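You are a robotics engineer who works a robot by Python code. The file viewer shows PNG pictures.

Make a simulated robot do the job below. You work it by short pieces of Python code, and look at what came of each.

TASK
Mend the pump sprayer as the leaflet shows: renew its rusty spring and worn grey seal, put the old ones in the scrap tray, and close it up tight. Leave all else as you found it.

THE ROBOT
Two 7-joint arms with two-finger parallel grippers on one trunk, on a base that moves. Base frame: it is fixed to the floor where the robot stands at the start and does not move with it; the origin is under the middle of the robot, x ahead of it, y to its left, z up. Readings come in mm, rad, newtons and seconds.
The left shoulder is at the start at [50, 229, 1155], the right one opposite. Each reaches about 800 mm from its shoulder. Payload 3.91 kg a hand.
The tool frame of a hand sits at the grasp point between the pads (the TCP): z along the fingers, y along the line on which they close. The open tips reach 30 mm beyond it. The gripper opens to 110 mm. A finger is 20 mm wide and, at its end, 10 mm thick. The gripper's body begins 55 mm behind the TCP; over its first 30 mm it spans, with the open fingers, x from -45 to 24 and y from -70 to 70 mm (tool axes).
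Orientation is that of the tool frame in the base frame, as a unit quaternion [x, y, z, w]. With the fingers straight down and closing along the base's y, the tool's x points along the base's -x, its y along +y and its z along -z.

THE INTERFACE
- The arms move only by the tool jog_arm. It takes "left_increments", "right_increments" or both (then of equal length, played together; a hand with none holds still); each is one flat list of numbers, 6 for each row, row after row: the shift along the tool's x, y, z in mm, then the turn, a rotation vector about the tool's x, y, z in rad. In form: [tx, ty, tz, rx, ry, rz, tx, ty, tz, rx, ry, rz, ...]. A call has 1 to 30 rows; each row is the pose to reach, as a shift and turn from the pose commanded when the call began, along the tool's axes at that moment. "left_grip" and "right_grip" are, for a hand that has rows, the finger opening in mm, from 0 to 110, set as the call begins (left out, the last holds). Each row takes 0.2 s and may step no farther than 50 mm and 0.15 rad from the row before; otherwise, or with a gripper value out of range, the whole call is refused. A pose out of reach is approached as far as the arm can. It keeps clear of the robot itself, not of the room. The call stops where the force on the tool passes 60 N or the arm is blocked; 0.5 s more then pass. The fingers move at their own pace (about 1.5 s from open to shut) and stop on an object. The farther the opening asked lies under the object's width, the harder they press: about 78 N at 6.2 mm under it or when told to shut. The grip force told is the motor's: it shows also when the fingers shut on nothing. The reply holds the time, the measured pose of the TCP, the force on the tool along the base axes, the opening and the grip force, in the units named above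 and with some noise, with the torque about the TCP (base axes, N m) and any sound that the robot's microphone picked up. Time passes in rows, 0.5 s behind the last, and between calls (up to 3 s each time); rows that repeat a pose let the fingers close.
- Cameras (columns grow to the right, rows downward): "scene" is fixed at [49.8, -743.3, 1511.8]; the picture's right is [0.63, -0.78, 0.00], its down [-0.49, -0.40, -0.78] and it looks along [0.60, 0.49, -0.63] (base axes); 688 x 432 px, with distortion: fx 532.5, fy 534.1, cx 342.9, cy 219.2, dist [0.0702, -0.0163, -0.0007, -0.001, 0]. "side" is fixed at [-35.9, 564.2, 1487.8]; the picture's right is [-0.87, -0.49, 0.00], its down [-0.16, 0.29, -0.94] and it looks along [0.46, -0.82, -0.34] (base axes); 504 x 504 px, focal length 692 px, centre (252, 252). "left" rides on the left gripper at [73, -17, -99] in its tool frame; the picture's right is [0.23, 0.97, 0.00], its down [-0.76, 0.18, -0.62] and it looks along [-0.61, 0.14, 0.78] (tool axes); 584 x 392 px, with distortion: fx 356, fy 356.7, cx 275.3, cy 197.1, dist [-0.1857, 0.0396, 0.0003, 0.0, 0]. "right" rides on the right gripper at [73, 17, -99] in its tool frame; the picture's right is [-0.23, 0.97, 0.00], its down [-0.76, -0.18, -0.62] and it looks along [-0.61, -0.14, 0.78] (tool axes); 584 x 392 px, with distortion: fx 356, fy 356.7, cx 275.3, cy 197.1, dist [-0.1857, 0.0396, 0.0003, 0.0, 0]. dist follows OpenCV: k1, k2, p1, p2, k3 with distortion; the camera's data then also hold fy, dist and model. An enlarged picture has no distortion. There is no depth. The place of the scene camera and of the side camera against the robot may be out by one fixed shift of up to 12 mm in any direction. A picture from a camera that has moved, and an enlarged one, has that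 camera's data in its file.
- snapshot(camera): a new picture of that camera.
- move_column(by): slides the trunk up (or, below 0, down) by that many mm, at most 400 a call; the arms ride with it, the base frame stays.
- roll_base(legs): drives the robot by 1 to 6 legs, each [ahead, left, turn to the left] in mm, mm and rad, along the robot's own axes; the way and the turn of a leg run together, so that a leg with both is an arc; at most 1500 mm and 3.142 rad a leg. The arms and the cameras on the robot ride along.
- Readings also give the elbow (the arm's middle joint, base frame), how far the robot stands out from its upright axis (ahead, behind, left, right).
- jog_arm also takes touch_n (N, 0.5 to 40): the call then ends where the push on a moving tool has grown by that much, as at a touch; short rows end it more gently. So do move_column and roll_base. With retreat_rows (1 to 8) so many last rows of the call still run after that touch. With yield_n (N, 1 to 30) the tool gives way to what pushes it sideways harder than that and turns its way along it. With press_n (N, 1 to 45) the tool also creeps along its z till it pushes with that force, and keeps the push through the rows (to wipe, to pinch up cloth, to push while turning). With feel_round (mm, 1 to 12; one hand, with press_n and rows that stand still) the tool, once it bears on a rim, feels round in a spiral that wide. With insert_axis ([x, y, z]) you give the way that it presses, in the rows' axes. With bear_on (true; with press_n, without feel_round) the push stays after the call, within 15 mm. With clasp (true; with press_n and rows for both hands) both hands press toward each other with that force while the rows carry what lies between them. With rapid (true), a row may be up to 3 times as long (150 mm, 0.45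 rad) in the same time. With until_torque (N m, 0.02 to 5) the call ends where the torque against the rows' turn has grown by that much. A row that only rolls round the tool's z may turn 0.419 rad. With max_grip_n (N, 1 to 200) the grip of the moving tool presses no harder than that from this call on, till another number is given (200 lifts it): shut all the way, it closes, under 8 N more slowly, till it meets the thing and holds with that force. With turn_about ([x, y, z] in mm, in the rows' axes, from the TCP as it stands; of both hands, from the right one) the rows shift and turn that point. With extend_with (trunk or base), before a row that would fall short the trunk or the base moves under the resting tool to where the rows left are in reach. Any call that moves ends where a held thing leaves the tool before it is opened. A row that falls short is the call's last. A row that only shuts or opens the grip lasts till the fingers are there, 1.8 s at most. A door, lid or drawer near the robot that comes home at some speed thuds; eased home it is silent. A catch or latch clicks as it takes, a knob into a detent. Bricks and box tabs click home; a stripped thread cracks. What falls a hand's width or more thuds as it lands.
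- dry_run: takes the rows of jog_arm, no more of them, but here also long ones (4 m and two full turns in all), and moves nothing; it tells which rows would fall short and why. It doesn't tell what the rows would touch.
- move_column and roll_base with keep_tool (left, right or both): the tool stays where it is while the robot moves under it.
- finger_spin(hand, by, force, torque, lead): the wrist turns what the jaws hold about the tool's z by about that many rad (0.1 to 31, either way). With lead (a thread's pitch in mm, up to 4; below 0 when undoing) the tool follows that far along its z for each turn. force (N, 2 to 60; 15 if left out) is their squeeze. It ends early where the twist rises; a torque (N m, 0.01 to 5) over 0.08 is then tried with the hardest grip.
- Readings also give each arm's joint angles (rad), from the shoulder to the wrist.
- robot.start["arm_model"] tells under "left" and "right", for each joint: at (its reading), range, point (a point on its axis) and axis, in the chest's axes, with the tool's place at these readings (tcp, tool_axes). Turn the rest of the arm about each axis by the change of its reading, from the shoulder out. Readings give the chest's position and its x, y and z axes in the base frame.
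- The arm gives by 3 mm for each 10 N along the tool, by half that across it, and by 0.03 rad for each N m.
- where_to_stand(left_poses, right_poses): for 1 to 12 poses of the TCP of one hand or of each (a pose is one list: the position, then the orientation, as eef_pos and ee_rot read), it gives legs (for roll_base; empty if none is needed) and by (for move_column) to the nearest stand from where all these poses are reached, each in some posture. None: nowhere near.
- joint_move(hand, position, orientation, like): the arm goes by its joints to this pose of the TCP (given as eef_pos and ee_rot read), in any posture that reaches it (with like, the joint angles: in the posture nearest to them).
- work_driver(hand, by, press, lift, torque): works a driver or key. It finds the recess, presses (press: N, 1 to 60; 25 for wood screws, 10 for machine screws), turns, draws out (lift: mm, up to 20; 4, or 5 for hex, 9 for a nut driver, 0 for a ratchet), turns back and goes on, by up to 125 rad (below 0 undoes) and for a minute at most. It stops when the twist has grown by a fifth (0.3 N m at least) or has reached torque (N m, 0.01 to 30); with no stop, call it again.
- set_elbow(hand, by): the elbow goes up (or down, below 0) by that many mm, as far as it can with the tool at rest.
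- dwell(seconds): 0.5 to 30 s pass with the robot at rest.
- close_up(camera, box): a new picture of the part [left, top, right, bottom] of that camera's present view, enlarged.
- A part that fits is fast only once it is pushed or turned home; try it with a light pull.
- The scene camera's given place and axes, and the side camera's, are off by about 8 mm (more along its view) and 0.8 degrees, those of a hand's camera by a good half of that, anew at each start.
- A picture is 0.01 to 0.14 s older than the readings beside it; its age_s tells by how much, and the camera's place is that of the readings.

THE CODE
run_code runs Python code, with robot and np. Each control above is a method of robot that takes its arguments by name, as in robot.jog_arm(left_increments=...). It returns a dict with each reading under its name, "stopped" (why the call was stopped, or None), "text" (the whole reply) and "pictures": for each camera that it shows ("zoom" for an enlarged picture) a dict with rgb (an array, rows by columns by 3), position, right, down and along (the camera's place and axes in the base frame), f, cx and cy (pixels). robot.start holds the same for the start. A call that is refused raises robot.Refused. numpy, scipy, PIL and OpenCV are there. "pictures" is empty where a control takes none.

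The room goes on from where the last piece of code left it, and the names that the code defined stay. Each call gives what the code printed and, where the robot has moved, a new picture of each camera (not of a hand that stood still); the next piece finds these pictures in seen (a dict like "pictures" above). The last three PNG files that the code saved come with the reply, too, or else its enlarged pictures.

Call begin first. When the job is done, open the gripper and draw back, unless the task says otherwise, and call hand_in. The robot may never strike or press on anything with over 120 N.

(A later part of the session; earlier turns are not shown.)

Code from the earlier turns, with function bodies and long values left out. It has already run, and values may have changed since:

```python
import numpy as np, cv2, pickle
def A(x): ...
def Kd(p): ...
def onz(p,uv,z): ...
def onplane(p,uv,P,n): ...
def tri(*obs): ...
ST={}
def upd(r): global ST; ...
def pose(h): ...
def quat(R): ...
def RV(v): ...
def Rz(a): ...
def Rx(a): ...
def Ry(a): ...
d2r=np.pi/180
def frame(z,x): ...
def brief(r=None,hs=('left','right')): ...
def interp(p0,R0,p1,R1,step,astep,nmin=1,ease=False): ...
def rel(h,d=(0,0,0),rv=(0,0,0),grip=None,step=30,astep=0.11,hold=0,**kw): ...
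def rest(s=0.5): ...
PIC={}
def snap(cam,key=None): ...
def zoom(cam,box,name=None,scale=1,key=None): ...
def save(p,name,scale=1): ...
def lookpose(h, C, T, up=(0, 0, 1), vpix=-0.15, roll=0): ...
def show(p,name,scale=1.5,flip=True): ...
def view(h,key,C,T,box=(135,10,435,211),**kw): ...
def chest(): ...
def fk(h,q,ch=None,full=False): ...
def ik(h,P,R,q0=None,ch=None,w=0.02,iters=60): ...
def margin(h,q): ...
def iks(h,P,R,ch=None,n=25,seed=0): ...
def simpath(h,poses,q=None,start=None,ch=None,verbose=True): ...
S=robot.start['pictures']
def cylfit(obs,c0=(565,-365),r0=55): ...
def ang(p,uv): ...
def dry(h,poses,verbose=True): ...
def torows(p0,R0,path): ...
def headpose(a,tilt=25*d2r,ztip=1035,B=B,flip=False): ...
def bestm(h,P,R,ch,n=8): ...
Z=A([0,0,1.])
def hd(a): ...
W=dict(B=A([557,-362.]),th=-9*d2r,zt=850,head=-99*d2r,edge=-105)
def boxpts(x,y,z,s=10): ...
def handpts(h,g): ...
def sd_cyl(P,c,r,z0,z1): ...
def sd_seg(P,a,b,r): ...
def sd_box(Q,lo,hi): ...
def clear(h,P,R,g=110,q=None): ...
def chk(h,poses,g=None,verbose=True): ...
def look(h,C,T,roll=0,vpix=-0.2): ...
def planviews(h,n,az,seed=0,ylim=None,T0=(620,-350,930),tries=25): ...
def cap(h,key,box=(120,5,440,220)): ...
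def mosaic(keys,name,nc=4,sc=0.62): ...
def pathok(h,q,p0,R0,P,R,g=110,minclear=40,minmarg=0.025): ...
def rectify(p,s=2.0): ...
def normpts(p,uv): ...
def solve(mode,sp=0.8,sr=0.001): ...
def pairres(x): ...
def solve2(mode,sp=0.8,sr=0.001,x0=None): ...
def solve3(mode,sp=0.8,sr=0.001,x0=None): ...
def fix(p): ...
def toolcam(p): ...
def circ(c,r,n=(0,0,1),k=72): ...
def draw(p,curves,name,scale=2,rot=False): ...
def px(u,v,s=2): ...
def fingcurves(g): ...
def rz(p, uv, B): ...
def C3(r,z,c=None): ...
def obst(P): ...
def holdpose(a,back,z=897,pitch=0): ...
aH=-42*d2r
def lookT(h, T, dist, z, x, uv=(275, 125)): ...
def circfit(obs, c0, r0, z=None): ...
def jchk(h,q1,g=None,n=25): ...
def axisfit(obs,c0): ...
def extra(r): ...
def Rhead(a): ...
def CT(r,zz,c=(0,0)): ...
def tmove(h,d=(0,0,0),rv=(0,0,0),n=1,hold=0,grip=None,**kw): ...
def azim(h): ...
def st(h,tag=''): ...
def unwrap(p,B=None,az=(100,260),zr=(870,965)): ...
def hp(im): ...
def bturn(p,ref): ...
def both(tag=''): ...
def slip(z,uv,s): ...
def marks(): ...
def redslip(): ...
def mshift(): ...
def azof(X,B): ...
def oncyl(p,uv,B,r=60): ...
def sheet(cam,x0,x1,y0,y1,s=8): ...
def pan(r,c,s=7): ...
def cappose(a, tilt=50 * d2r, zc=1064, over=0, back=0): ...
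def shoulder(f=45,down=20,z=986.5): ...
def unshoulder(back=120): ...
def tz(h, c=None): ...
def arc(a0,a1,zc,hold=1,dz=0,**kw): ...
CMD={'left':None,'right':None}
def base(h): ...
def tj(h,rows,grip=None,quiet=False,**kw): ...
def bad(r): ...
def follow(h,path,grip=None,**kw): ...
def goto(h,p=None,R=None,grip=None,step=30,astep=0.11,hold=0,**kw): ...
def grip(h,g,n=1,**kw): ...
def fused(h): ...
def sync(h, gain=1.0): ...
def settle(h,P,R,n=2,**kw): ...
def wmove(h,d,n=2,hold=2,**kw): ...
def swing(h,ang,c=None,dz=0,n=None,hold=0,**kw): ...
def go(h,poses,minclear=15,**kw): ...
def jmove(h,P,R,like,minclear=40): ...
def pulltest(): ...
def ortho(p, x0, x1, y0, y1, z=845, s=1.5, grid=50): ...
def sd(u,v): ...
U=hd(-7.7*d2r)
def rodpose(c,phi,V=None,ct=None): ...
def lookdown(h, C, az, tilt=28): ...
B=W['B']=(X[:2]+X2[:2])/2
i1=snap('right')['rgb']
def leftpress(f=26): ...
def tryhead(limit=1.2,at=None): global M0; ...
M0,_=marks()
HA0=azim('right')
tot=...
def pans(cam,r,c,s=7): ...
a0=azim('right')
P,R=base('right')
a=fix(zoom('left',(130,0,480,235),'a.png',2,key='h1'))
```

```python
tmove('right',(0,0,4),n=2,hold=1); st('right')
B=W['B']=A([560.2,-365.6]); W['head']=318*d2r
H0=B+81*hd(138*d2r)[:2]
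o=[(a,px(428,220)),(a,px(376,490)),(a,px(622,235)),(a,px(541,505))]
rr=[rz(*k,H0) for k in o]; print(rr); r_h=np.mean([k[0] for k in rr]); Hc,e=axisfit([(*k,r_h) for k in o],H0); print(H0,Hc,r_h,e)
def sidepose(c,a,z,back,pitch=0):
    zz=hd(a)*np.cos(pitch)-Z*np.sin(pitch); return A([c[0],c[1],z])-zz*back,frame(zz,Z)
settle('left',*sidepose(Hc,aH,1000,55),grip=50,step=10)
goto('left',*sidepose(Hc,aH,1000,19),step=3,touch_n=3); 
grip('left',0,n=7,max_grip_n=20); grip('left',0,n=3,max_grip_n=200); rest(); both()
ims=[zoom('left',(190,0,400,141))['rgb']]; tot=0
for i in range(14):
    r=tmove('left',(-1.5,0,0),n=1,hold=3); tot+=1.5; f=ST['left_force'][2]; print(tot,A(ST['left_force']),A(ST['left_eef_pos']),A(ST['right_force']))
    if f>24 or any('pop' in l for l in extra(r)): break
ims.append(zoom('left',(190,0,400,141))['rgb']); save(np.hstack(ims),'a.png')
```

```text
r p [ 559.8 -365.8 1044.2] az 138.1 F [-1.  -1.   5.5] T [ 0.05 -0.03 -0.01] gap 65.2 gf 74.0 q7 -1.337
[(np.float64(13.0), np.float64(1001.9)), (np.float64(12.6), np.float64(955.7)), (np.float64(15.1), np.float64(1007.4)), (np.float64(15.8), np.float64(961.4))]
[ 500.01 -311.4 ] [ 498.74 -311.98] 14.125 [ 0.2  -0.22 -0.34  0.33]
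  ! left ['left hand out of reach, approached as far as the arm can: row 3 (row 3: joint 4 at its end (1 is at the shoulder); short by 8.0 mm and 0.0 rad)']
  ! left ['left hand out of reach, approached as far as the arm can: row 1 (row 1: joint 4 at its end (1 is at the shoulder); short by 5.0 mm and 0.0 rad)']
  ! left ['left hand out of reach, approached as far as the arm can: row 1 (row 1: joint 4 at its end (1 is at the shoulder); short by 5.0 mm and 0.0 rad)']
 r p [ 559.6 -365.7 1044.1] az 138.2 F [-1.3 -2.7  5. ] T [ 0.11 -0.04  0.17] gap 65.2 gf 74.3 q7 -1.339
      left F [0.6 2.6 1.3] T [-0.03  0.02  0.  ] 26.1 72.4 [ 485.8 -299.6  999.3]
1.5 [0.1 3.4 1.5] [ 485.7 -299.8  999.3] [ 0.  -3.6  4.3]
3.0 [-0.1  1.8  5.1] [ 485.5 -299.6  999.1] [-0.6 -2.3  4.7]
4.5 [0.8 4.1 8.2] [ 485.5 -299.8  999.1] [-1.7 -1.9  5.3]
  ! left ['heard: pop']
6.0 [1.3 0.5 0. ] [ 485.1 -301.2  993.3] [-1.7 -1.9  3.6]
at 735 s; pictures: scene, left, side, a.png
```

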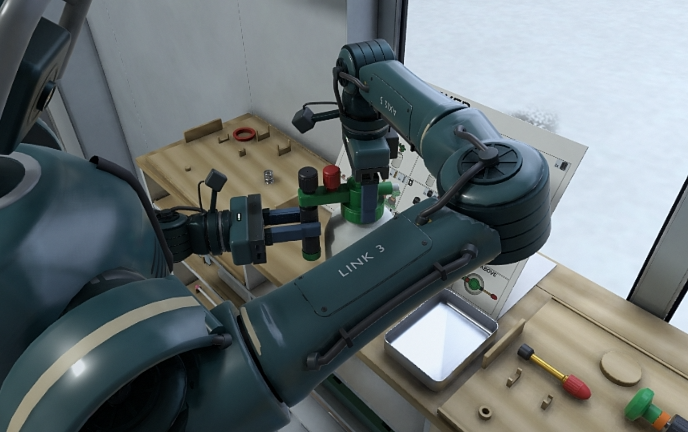

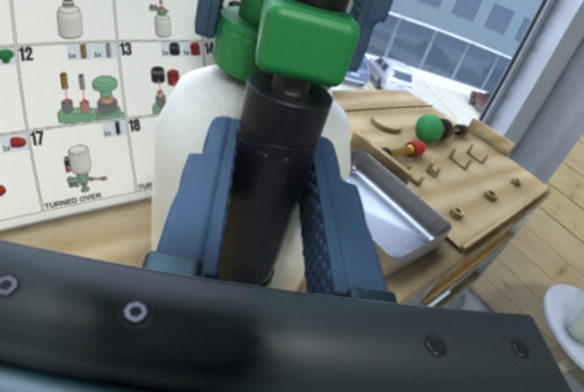

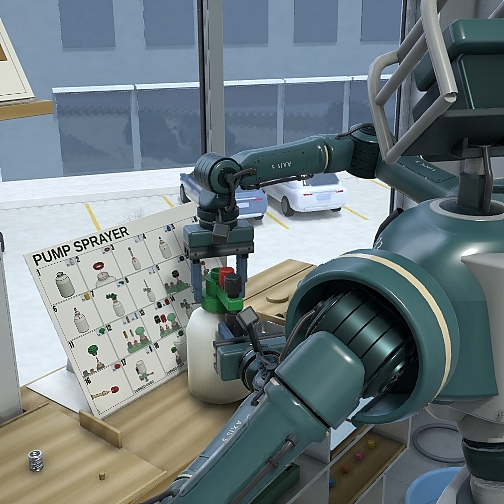

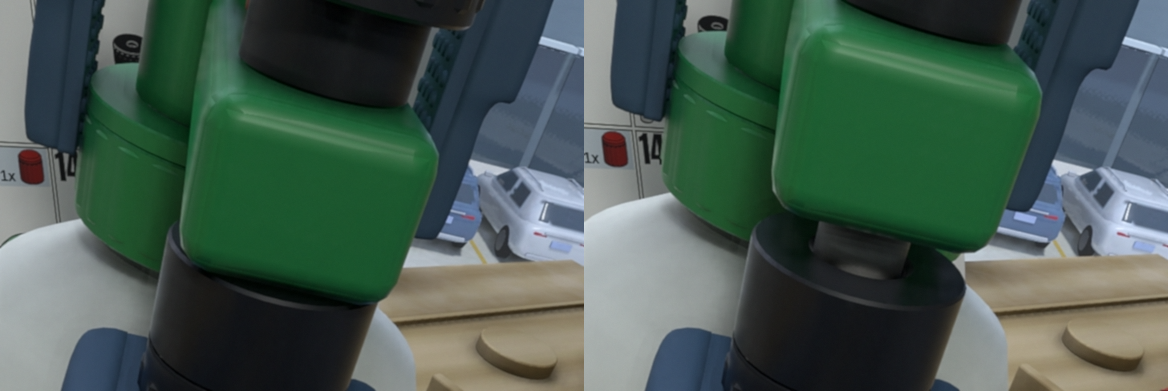

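```python
HANDLE_GRIP=dict(pose=pose('left'),B=B.copy())
tmove('left',(-18,0,0),n=5,hold=1); st('left')
PIC['handleoff']=zoom('left',(190,0,400,141)); 
sl=fix(dict(S['left'],cam='left')); bx=(460,830,-200,300)
save(ortho(sl,*bx,s=2),'a.png'); save(PIC['handleoff'],'b.png')
P,R=base('left')
path=[(P+A([-15,25,-25]),R),(A([505,-200,930]),frame((0.72,-0.55,-0.4),Z)),(A([580,-70,980]),frame((0.55,-0.3,-0.78),Z)),(A([620,35,960]),frame((0,0,-1),U))]
W['skip']=('knob','lance','handle'); chk('left',path); dry('left',path)
```

```text
l p [ 485.2 -299.2  974.8] az 132.4 F [0.6 0.4 0.3] T [ 0.03  0.   -0.03] gap 26.1 gf 72.2 q7 -1.768
  chk [ 470. -274.  951.] clear 25 fing/bottle ikerr 0 [ 0.34  0.86 -1.26  2.38 -0.96 -0.78 -1.63]
  chk [ 505. -200.  930.] clear 42 fing/bottle ikerr 0 [ 0.59  1.13 -1.26  2.48 -0.2  -0.85 -1.88]
  chk [580. -70. 980.] clear 54 fing/fence ikerr 2 [ 1.18  1.4  -1.27  2.28  1.08 -0.98 -2.49]
  chk [620.  35. 960.] clear 82 fing/table ikerr 0 [ 1.33  1.16 -1.28  1.67  1.48 -1.64 -2.64]
dry: every row is in reach
at 736 s; pictures: scene, left, side, a.png, b.png
```

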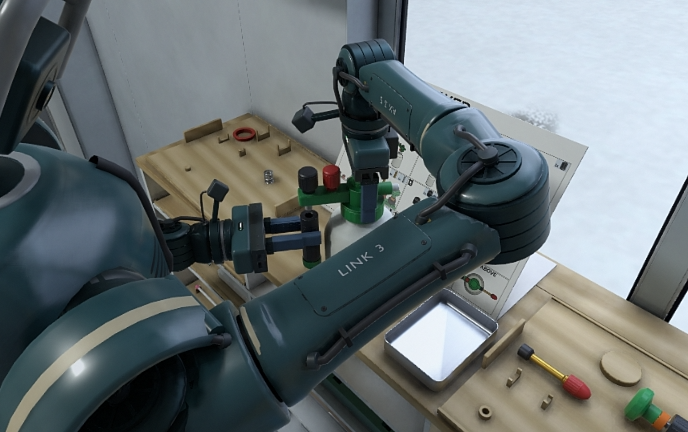

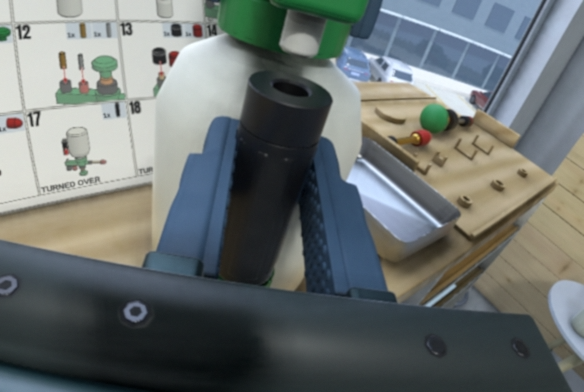

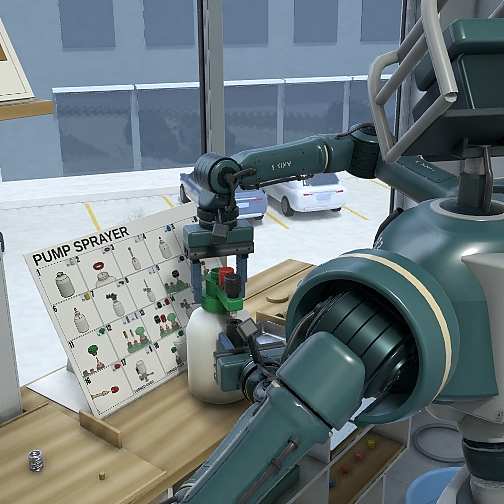

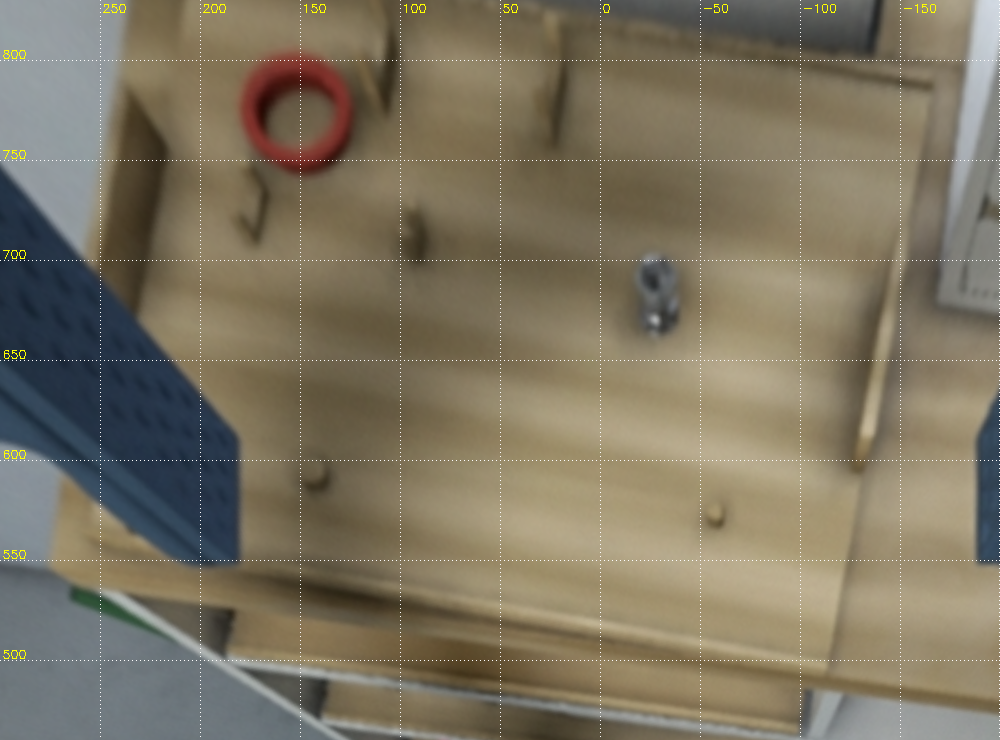

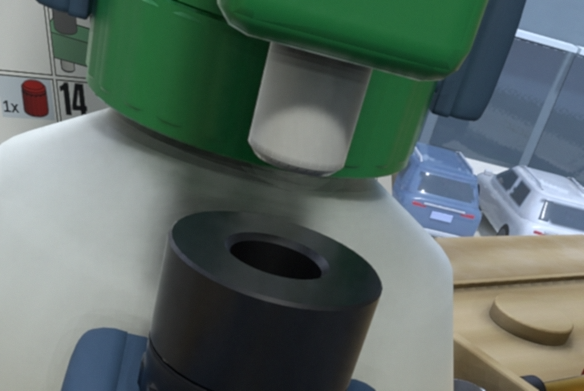

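```python
HP=A([632,50.])
path=[(P+A([-5,30,-15]),R),(A([535,-205,955]),frame((0.72,-0.55,-0.4),Z)),(A([595,-70,985]),frame((0.55,-0.3,-0.78),Z)),(A([*HP,950]),frame((0,0,-1),U))]
go('left',path,step=20); settle('left',A([*HP,895]),frame((0,0,-1),U),step=10,n=1)
r=goto('left',A([*HP,873]),None,step=1,touch_n=2); rest(); st('left'); HANDLEPUT=pose('left')
grip('left',31,n=5,max_grip_n=6); rest(1); grip('left',45,n=3); rest(1); tmove('left',(0,0,-80),n=6,hold=1); rest(1); save(snap('left'),'a.png'); brief(hs=['left'])
```

```text
! left ["stopped in row 21 (left hand): the force on the tool changed by as much as was asked; the commanded pose now lies on the row's line, as far along as the tool got"]
 l p [632.   50.4 875.7] az -7.9 F [-0.6 -0.2  0.3] T [ 0.01 -0.01  0.  ] gap 26.1 gf 72.5 q7 -2.719
left p [630.4  50.2 955.1] z [-0.002, -0.002, -1.0] x [0.99, -0.138, -0.002] F [-1.   0.6 -0.4] T [0.01 0.01 0.01] gap 45.0 gf 0.0 q [ 1.28  1.15 -1.22  1.6   1.46 -1.66 -2.71] el [ 371.  196. 1122.]
t 758.7 stopped None chest [ 106.1 -276.1 1157.7] []
at 759 s; pictures: scene, left, side, a.png
```

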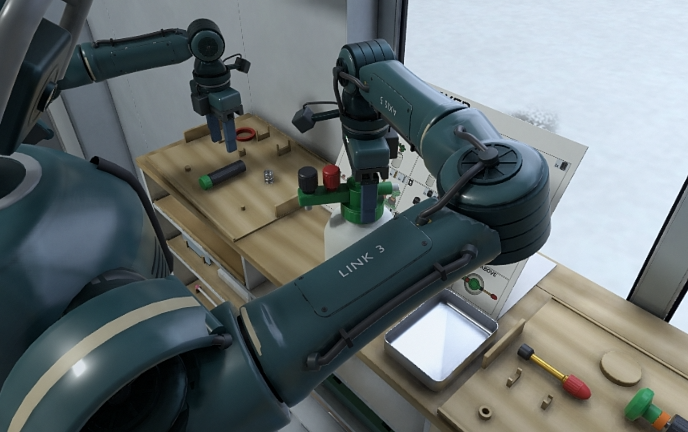

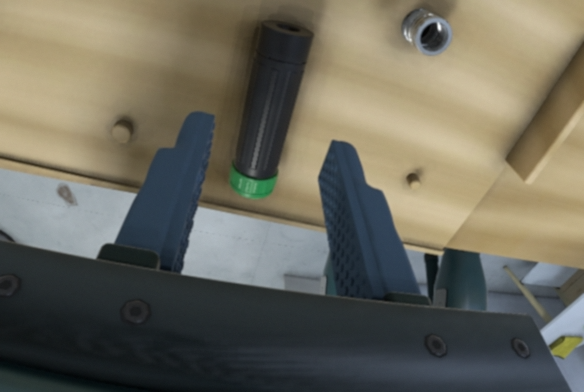

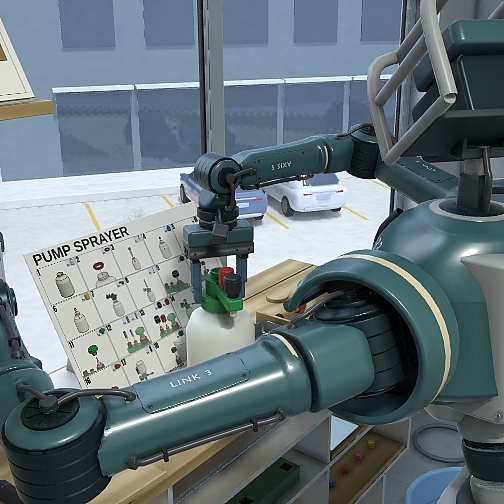

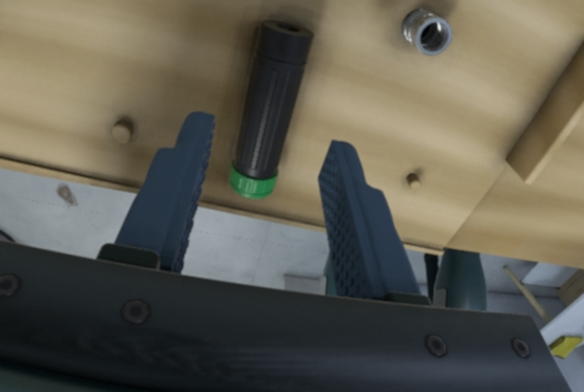

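```python
tmove('right',(0,0,-10),n=4,hold=1); tmove('right',rv=(0,0,144*d2r),n=24,hold=1)
settle('right',A([560.3,-365.8,1047]),Rhead(-6*d2r),n=1); tmove('right',(0,0,10),n=10,touch_n=6,quiet=True); tmove('right',(0,0,3),hold=1); st('right')
B=W['B']=A([560.3,-365.8]); W['head']=174*d2r
path=[(A([595,-70,985]),frame((0.55,-0.3,-0.78),Z)),(A([535,-215,955]),frame((0.72,-0.55,-0.4),Z)),holdpose(aH,105,z=985)]
go('left',path,step=20,grip=110,max_grip_n=200); sync('left'); shoulder()
def twist(limit=1.2):
    global M0
    M0,_=marks(); HA0=azim('right'); tot=0
    for i in range(10):
        tmove('right',rv=(0,0,-0.02),n=1,hold=3); tot+=0.02; print('head %.1f bottle %.1f'%(azim('right')-HA0,mshift()),ST['right_wrist_torque'],ST['left_finger_gap'])
        if abs(ST['right_wrist_torque'][2])>limit:
            tmove('right',rv=(0,0,tot),n=3,hold=2); return False
    return True
print(twist()); save(snap('left'),'a.png')
```

```text
r p [ 558.2 -366.1 1044.1] az -6.7 F [-2.2  0.8  3.6] T [-0.04  0.08  0.01] gap 65.2 gf 74.1 q7 1.112
 l p [ 542.5 -350.6  987.3] az 142.3 F [-1.8  4.7 20.5] T [-0.1  -0.22  0.08] gap 103.2 gf 44.2 q7 -1.803
head 0.3 bottle 0.5 [-0.21, -0.05, -0.53] 103.2
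head 0.6 bottle 1.0 [-0.26, -0.05, -0.81] 103.2
head 1.4 bottle 1.8 [-0.21, -0.03, -1.22] 103.2
False
at 793 s; pictures: scene, right, left, side, a.png
```

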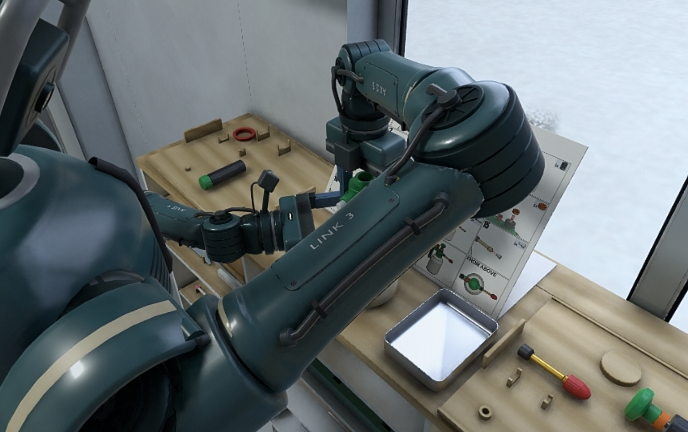

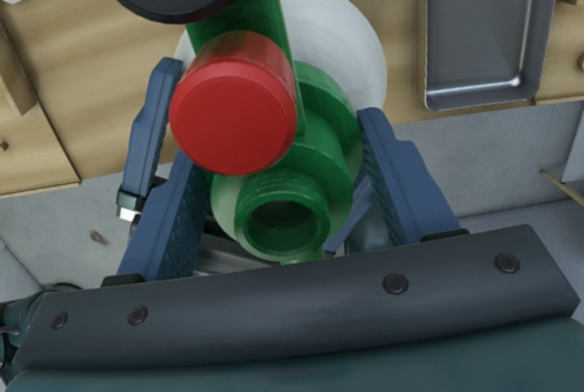

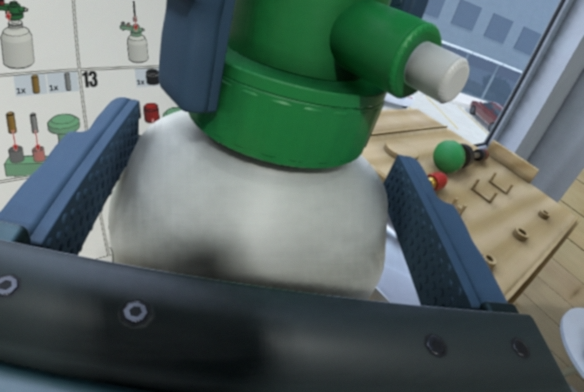

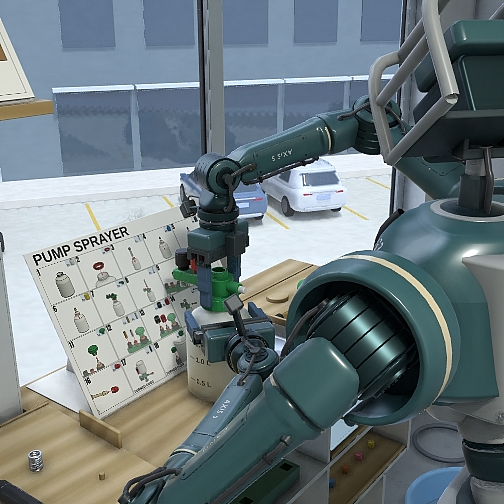

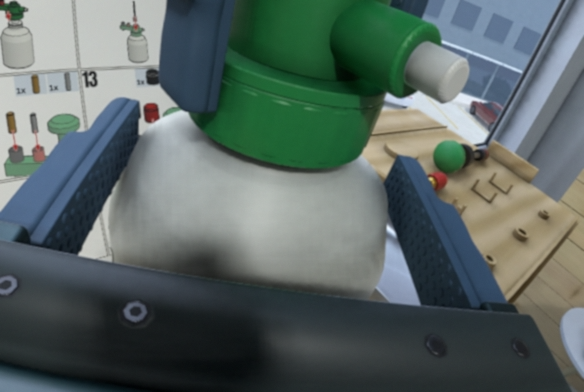

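```python
grip('right',84,n=3); tmove('right',(0,0,-100),n=6,hold=1); sync('right')
goto('right',A([*(B+95*hd(-6*d2r)[:2]),1165]),Rhead(-6*d2r),grip=60,hold=1); sync('right')
a=fix(zoom('right',(170,60,410,221),'a.png',2,key='c1')); s=fix(zoom('side',(160,235,240,315),'b.png',1.5,key='c2'))
```

```text
at 799 s; pictures: scene, right, side, a.png, b.png
```

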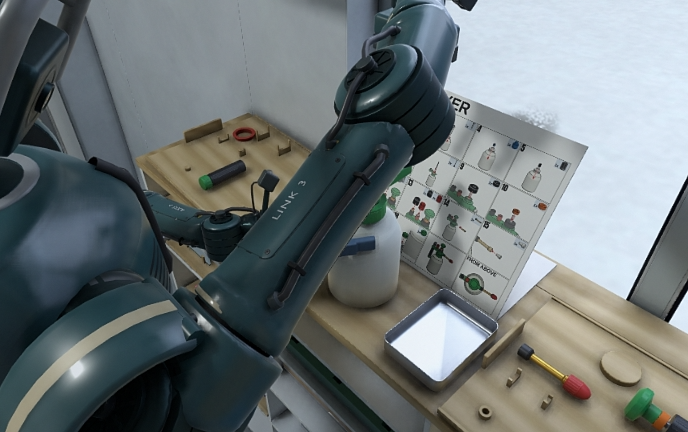

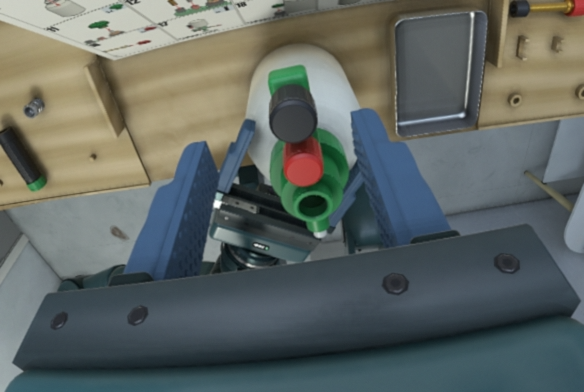

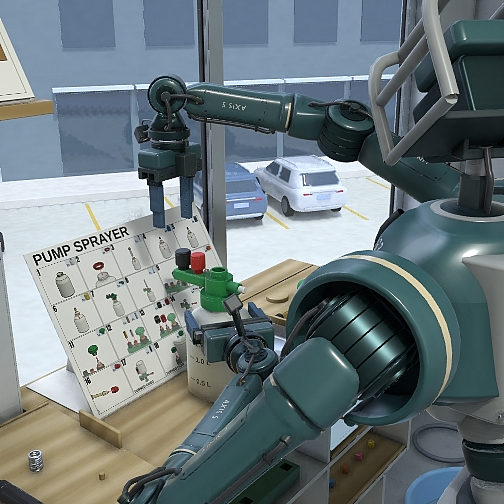

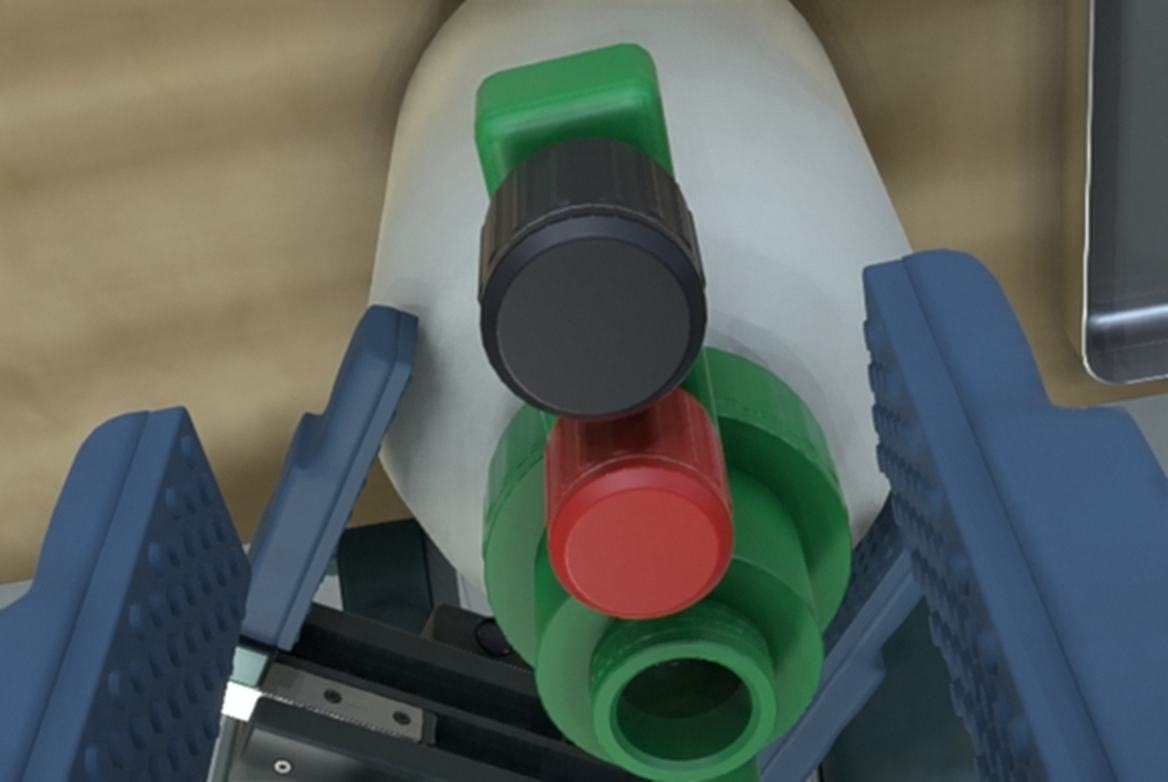

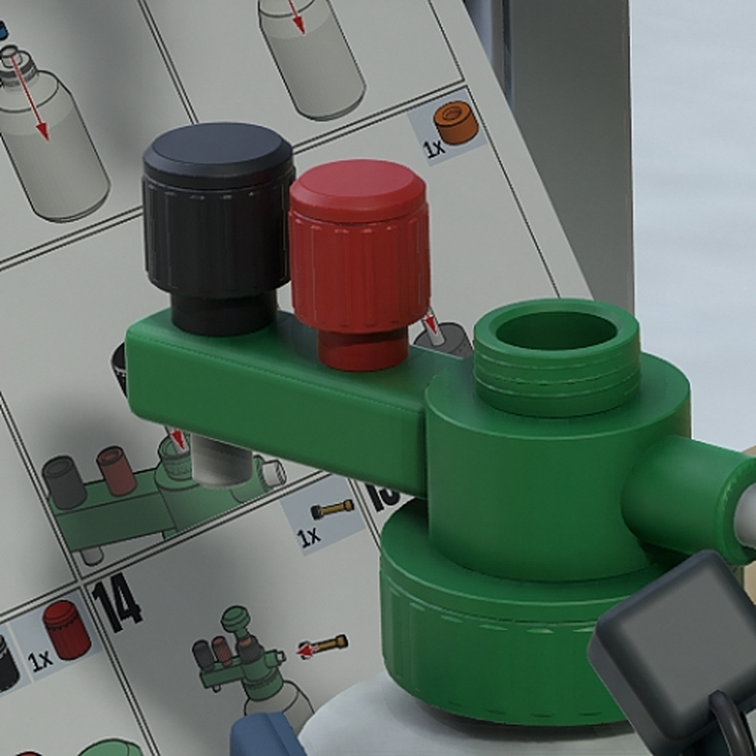

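```python
Kb=tri((a,px(593,326)),(s,px(217,143,1.5))); Kr=tri((a,px(640,552)),(s,px(357,179,1.5))); Kn=tri((a,px(683,708)),(s,px(557,328,1.5))); print(Kb,Kr,Kn)
Kb=onz(a,px(593,326),1085); Kr=onz(a,px(640,552),1085); Kn=onz(a,px(683,708),1065); print(Kb,Kr,Kn,np.linalg.norm((Kb-Kn)[:2]),np.linalg.norm((Kr-Kn)[:2]),azof(Kb,Kn))
leftpress(30); st('left')
Rk=Rhead(-6*d2r)
settle('right',A([*Kb[:2],1125]),Rk,grip=44,step=10); goto('right',A([*Kb[:2],1094]),Rk,step=3,touch_n=3)
grip('right',0,n=6,max_grip_n=20); grip('right',0,n=3,max_grip_n=60); rest(); both(); tot=0
for i in range(8):
    r=tmove('right',(0,0,-1.5),n=1,hold=3); tot+=1.5; f=ST['right_force'][2]; print(tot,A(ST['right_force']),A(ST['right_eef_pos']))
    if f<-15 or any('pop' in l for l in extra(r)): break
zoom('side',(160,235,240,315),'b.png',1.2)
```

```text
(array([ 639.89, -376.44, 1086.8 ]), [0.2, 0.2]) (array([ 605.8 , -372.41, 1086.8 ]), [0.1, 0.1]) (array([ 560.42, -367.78, 1067.34]), [0.4, 0.4])
[ 639.14 -376.11 1085.  ] [ 604.66 -372.08 1085.  ] [ 558.86 -367.2  1065.  ] 80.7729099315651 46.06110992170071 353.6688747007172
 l p [ 541.7 -351.9  986.7] az 139.0 F [-0.1  2.5 34.7] T [-0.35 -0.25  0.09] gap 103.1 gf 43.4 q7 -1.778
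 r p [ 639.4 -376.3 1093.5] az -5.8 F [-0.4 -2.4  0.4] T [-0.02  0.03  0.05] gap 27.2 gf 51.6 q7 0.812
      left F [-0.3  2.1 33.1] T [-0.46 -0.36  0.16] 103.1 43.7 [ 541.8 -352.2  986.6]
1.5 [-1.7 -3.2 -1.5] [ 639.4 -376.2 1093.5]
  ! right ['heard: pop']
3.0 [ 0.2 -2.2 -0.4] [ 638.5 -375.1 1098. ]
at 815 s; pictures: scene, right, side, b.png
```

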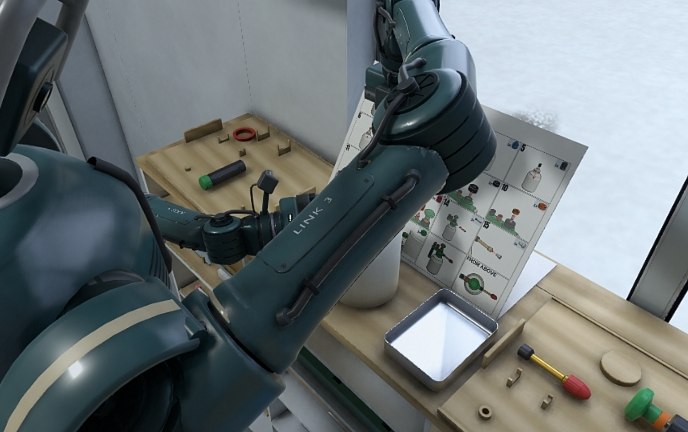

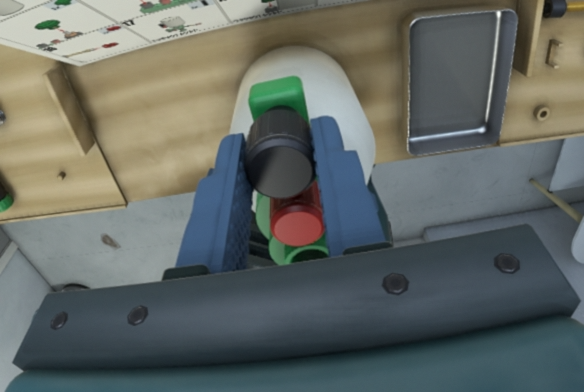

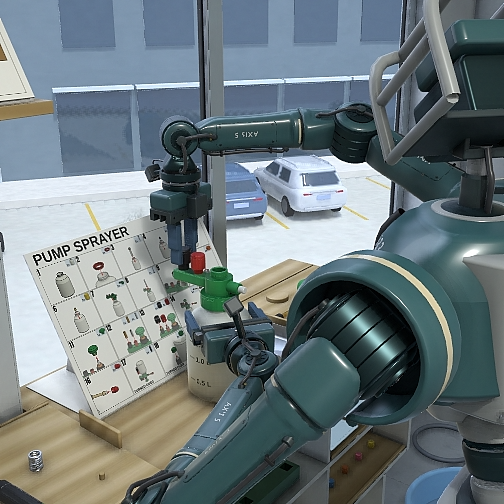

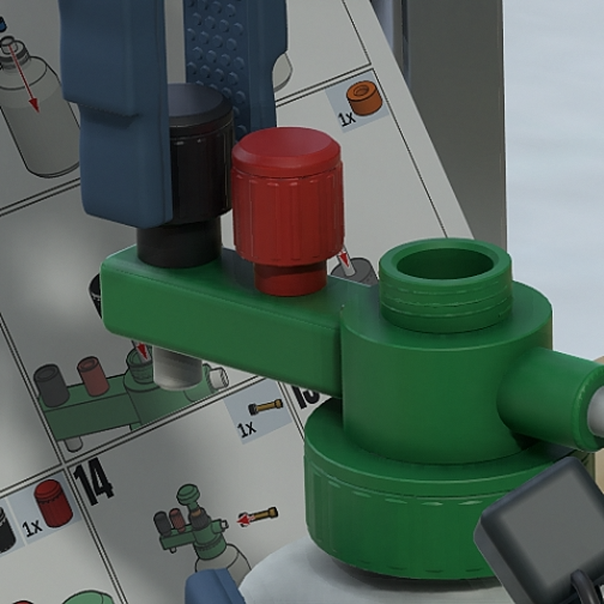

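```python
def putdown(h,xy,z,R,w,via=None,hover=60,step=20):
    go(h,(via or [])+[(A([*xy,z+hover]),R)],minclear=5,step=step); settle(h,A([*xy,z+14]),R,step=10,n=1)
    r=goto(h,A([*xy,z-6]),None,step=1,touch_n=2,quiet=True); rest(); st(h,'touch' if r['stopped'] else 'NO TOUCH'); pp=fused(h)
    if not r['stopped']: raise RuntimeError('no touch')
    grip(h,w+4,n=5,max_grip_n=6); grip(h,w+14,n=3); wmove(h,(0,0,70),n=6,hold=1); return pp
tmove('right',(0,0,-36),n=9,hold=1); ims=[zoom('side',(160,225,240,305))['rgb']]
W['skip']=('knob','lance','handle'); Rp_=Rhead(-7.7*d2r)
BLACKPUT=putdown('right',(494,-690),876.5,Rp_,27,via=[(A([600,-480,1140]),Rk),(A([510,-640,1020]),Rp_)])
go('right',[(A([510,-640,1050]),Rp_),(A([590,-460,1150]),Rk),(A([*Kr[:2],1140]),Rk)],grip=42,max_grip_n=200,minclear=5); leftpress(28)
settle('right',A([*Kr[:2],1125]),Rk,step=10); goto('right',A([*Kr[:2],1094.5]),Rk,step=3,touch_n=3)
grip('right',0,n=6,max_grip_n=20); grip('right',0,n=3,max_grip_n=60); rest(); both(); tot=0
for i in range(8):
    r=tmove('right',(0,0,-1.5),n=1,hold=3); tot+=1.5; f=ST['right_force'][2]; print(tot,A(ST['right_force']),A(ST['right_eef_pos']))
    if f<-15 or any('pop' in l for l in extra(r)): break
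ims.append(zoom('side',(160,225,240,305))['rgb']); save(np.hstack(ims),'a.png',1.2)
```

```text
touch r p [ 493.6 -688.2  879.1] az -7.8 F [ 0.  -0.5  1.5] T [ 0.   -0.01  0.02] gap 27.2 gf 51.5 q7 0.599
 r p [ 606.7 -373.2 1094.3] az -6.2 F [-1.1 -5.8 -0.6] T [0.03 0.07 0.09] gap 23.8 gf 51.0 q7 0.958
      left F [-0.6  4.2 27.7] T [-0.44 -0.16  0.18] 102.7 41.7 [ 542.9 -352.4  985.2]
1.5 [ 0.8 -4.7 -1.3] [ 606.5 -373.2 1094.3]
3.0 [-0.2 -4.  -3.9] [ 606.6 -373.3 1094.3]
  ! right ['heard: pop']
4.5 [ 0.  -4.5 -1.7] [ 605.8 -372.  1096.8]
at 856 s; pictures: scene, right, side, a.png
```

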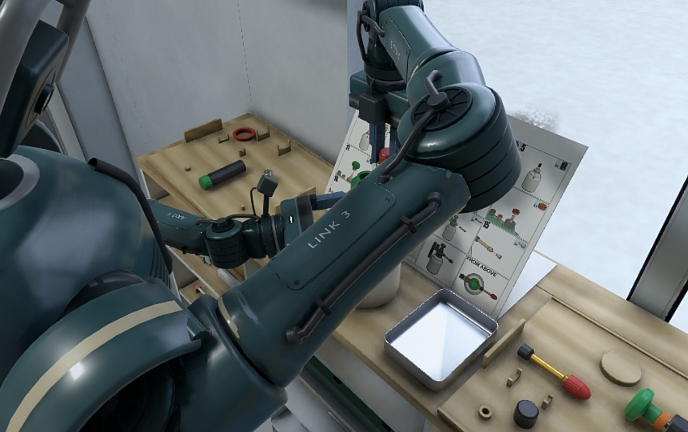

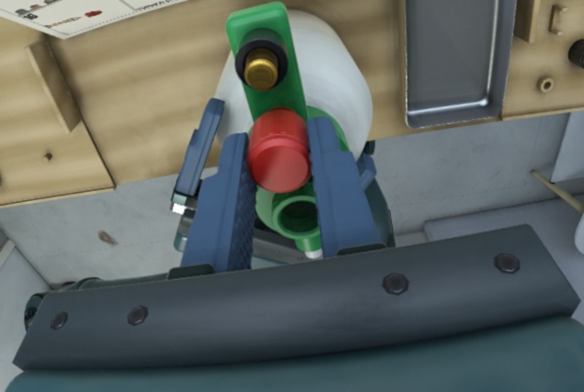

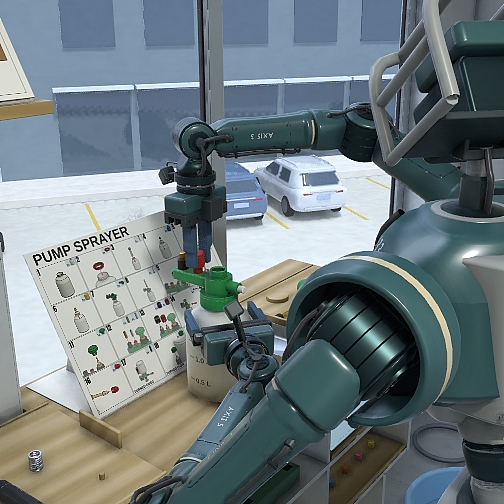

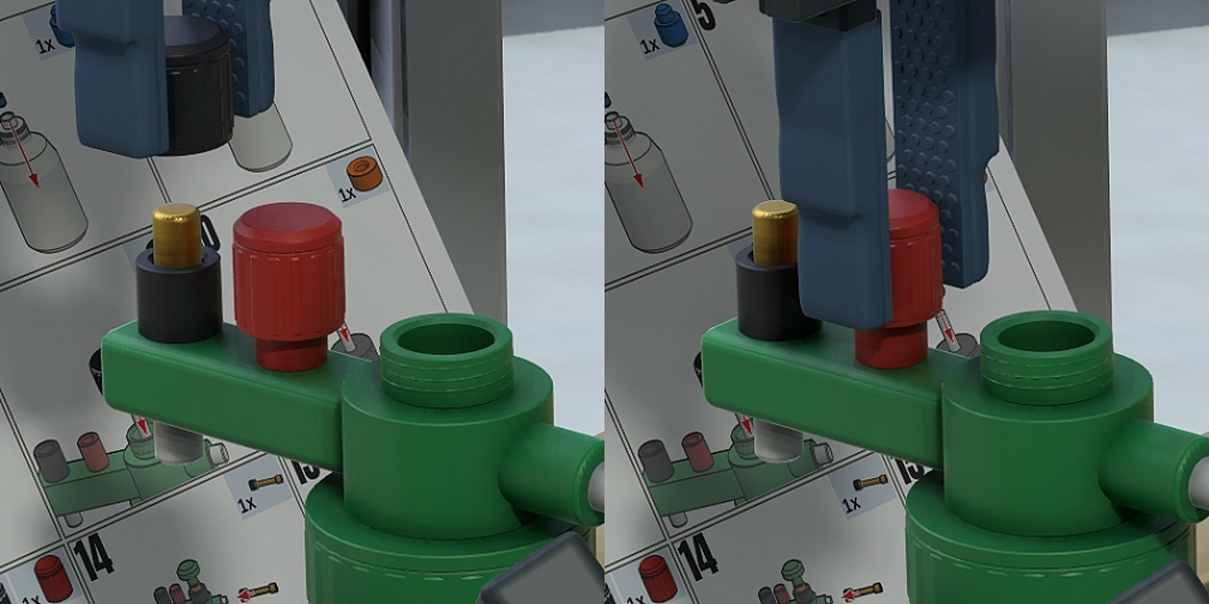

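```python
wmove('right',(0,-1.3,0),n=1,hold=1); st('right')
tmove('right',(0,0,-34),n=9,hold=1)
REDPUT=putdown('right',(489,-728),878,Rp_,24,via=[(A([590,-480,1140]),Rk),(A([505,-660,1020]),Rp_)])
go('right',[(A([505,-650,1060]),Rp_),(A([550,-470,1150]),Rk)],grip=84,max_grip_n=200,minclear=5)
B=W['B']=A([560.2,-367.5])
print(tryhead()); save(snap('right'),'a.png')
```

```text
r p [ 605.  -373.2 1098. ] az -6.3 F [ 0.6 -2.1 -1.1] T [-0.04  0.01  0.  ] gap 23.8 gf 51.2 q7 0.958
touch r p [ 490.3 -729.4  880. ] az -7.7 F [0.6 0.7 1.9] T [ 0.02 -0.06  0.01] gap 23.8 gf 50.6 q7 0.471
 r p [ 558.9 -369.2 1044.7] az -6.0 F [-0.5 -5.1  0.2] T [-0.09 -0.07  0.04] gap 65.0 gf 75.0 q7 1.127
      left F [-3.   4.5 23.3] T [-0.32 -0.13 -0.02] 102.6 41.0 [ 544.4 -354.1  986.1]
head 0.2 bottle 0.0 [-0.12, -0.08, -0.48] 102.6
head 0.8 bottle 0.2 [-0.18, -0.1, -0.7] 102.5
head 1.3 bottle 0.5 [-0.16, -0.13, -0.93] 102.5
head 1.9 bottle 0.5 [-0.14, -0.13, -1.22] 102.5
False
at 901 s; pictures: scene, right, side, a.png
```

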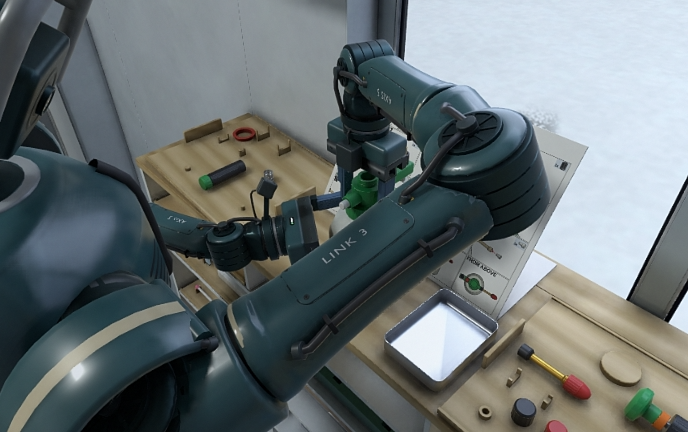

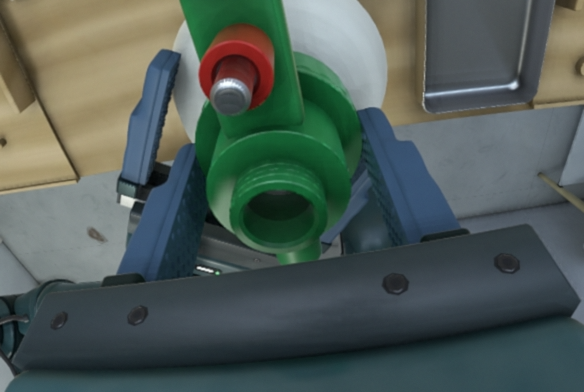

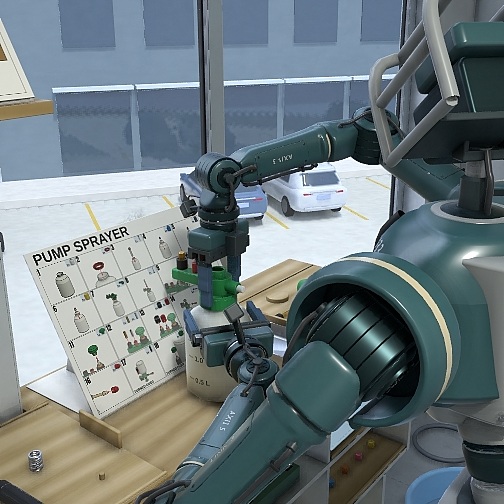

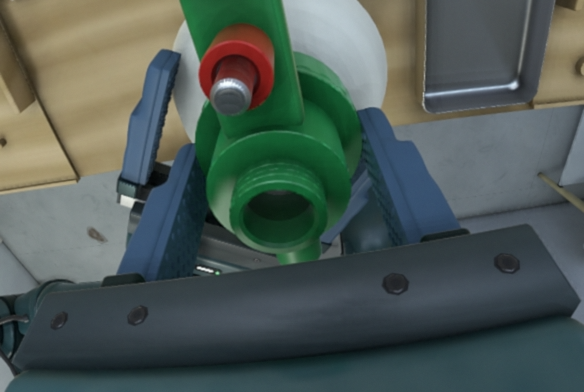

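```python
wmove('right',(0,-1.5,0),n=1,hold=1); both()
M0,_=marks(); HA0=azim('right'); tot=0
for i in range(16):
    tmove('right',rv=(0,0,-0.02),n=1,hold=3); tot+=0.02; print('head %.1f bottle %.1f'%(azim('right')-HA0,mshift()),ST['right_wrist_torque'],ST['right_force'],ST['left_finger_gap'],ST['right_finger_gap'])
    if abs(ST['right_wrist_torque'][2])>1.9 or ST['left_finger_gap']<100.5: break
save(snap('right'),'a.png')
```

```text
r p [ 558.5 -369.  1043.8] az -5.6 F [ 0.2 -3.9  0.4] T [-0.07 -0.09  0.19] gap 65.0 gf 74.7 q7 1.121
      left F [-0.9  5.  24.8] T [-0.33 -0.15  0.16] 102.5 40.7 [ 545.4 -352.2  985.9]
head 0.0 bottle 0.0 [-0.18, -0.1, -0.46] [0.6, -2.7, 0.2] 102.5 65.0
head 0.5 bottle 0.5 [-0.26, -0.1, -0.8] [0.7, -3.0, 2.3] 102.5 65.0
head 0.9 bottle 0.8 [-0.24, -0.12, -1.07] [1.1, -2.3, 2.9] 102.5 65.0
head 1.6 bottle 1.2 [-0.23, -0.1, -1.46] [0.9, -2.6, 2.5] 102.5 65.0
head 2.2 bottle 1.8 [-0.21, -0.09, -1.72] [3.6, -1.1, -0.2] 102.5 65.0
head 2.5 bottle 2.2 [-0.27, -0.09, -2.0] [4.0, 0.5, 0.4] 102.5 65.0
at 907 s; pictures: scene, side, a.png
```

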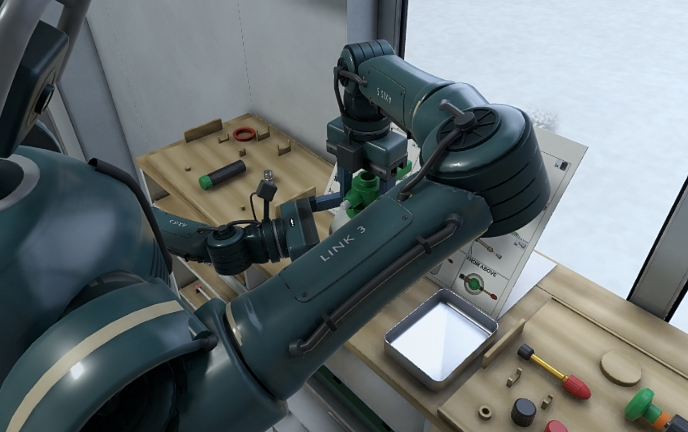

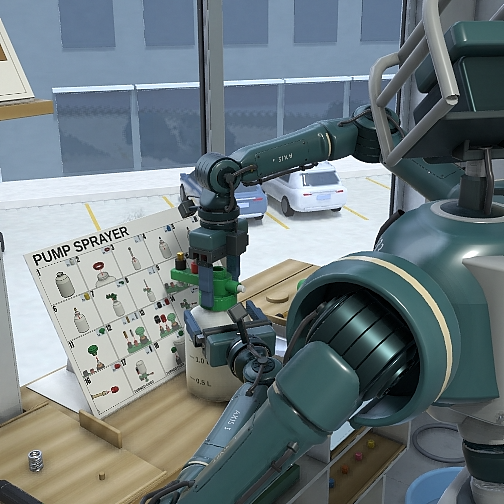

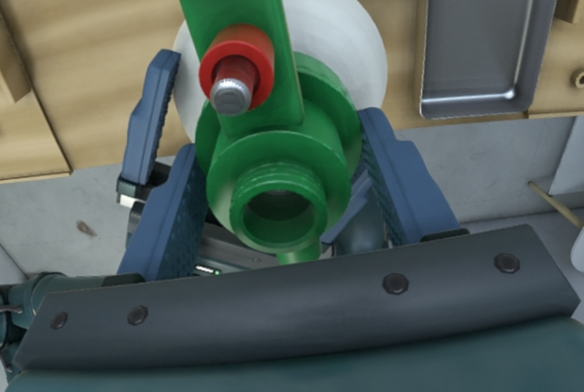

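```python
tmove('right',rv=(0,0,tot),n=3,hold=2); grip('right',84,n=3); tmove('right',(0,0,-100),n=6,hold=1); sync('right')
go('right',[(A([520,-560,1130]),Rp_),(A([490,-690,985]),frame((0.2,-0.1,-1),hd(-20*d2r)))],minclear=5); sync('right')
a=fix(zoom('right',(130,0,450,215),'a.png',2,key='g1'))
go('right',[(A([470,-700,975]),frame((0.05,-0.3,-1),hd(-70*d2r)))],minclear=5); sync('right')
b=fix(zoom('right',(130,0,450,215),'b.png',2,key='g2'))
```

```text
at 919 s; pictures: scene, right, side, a.png, b.png
```

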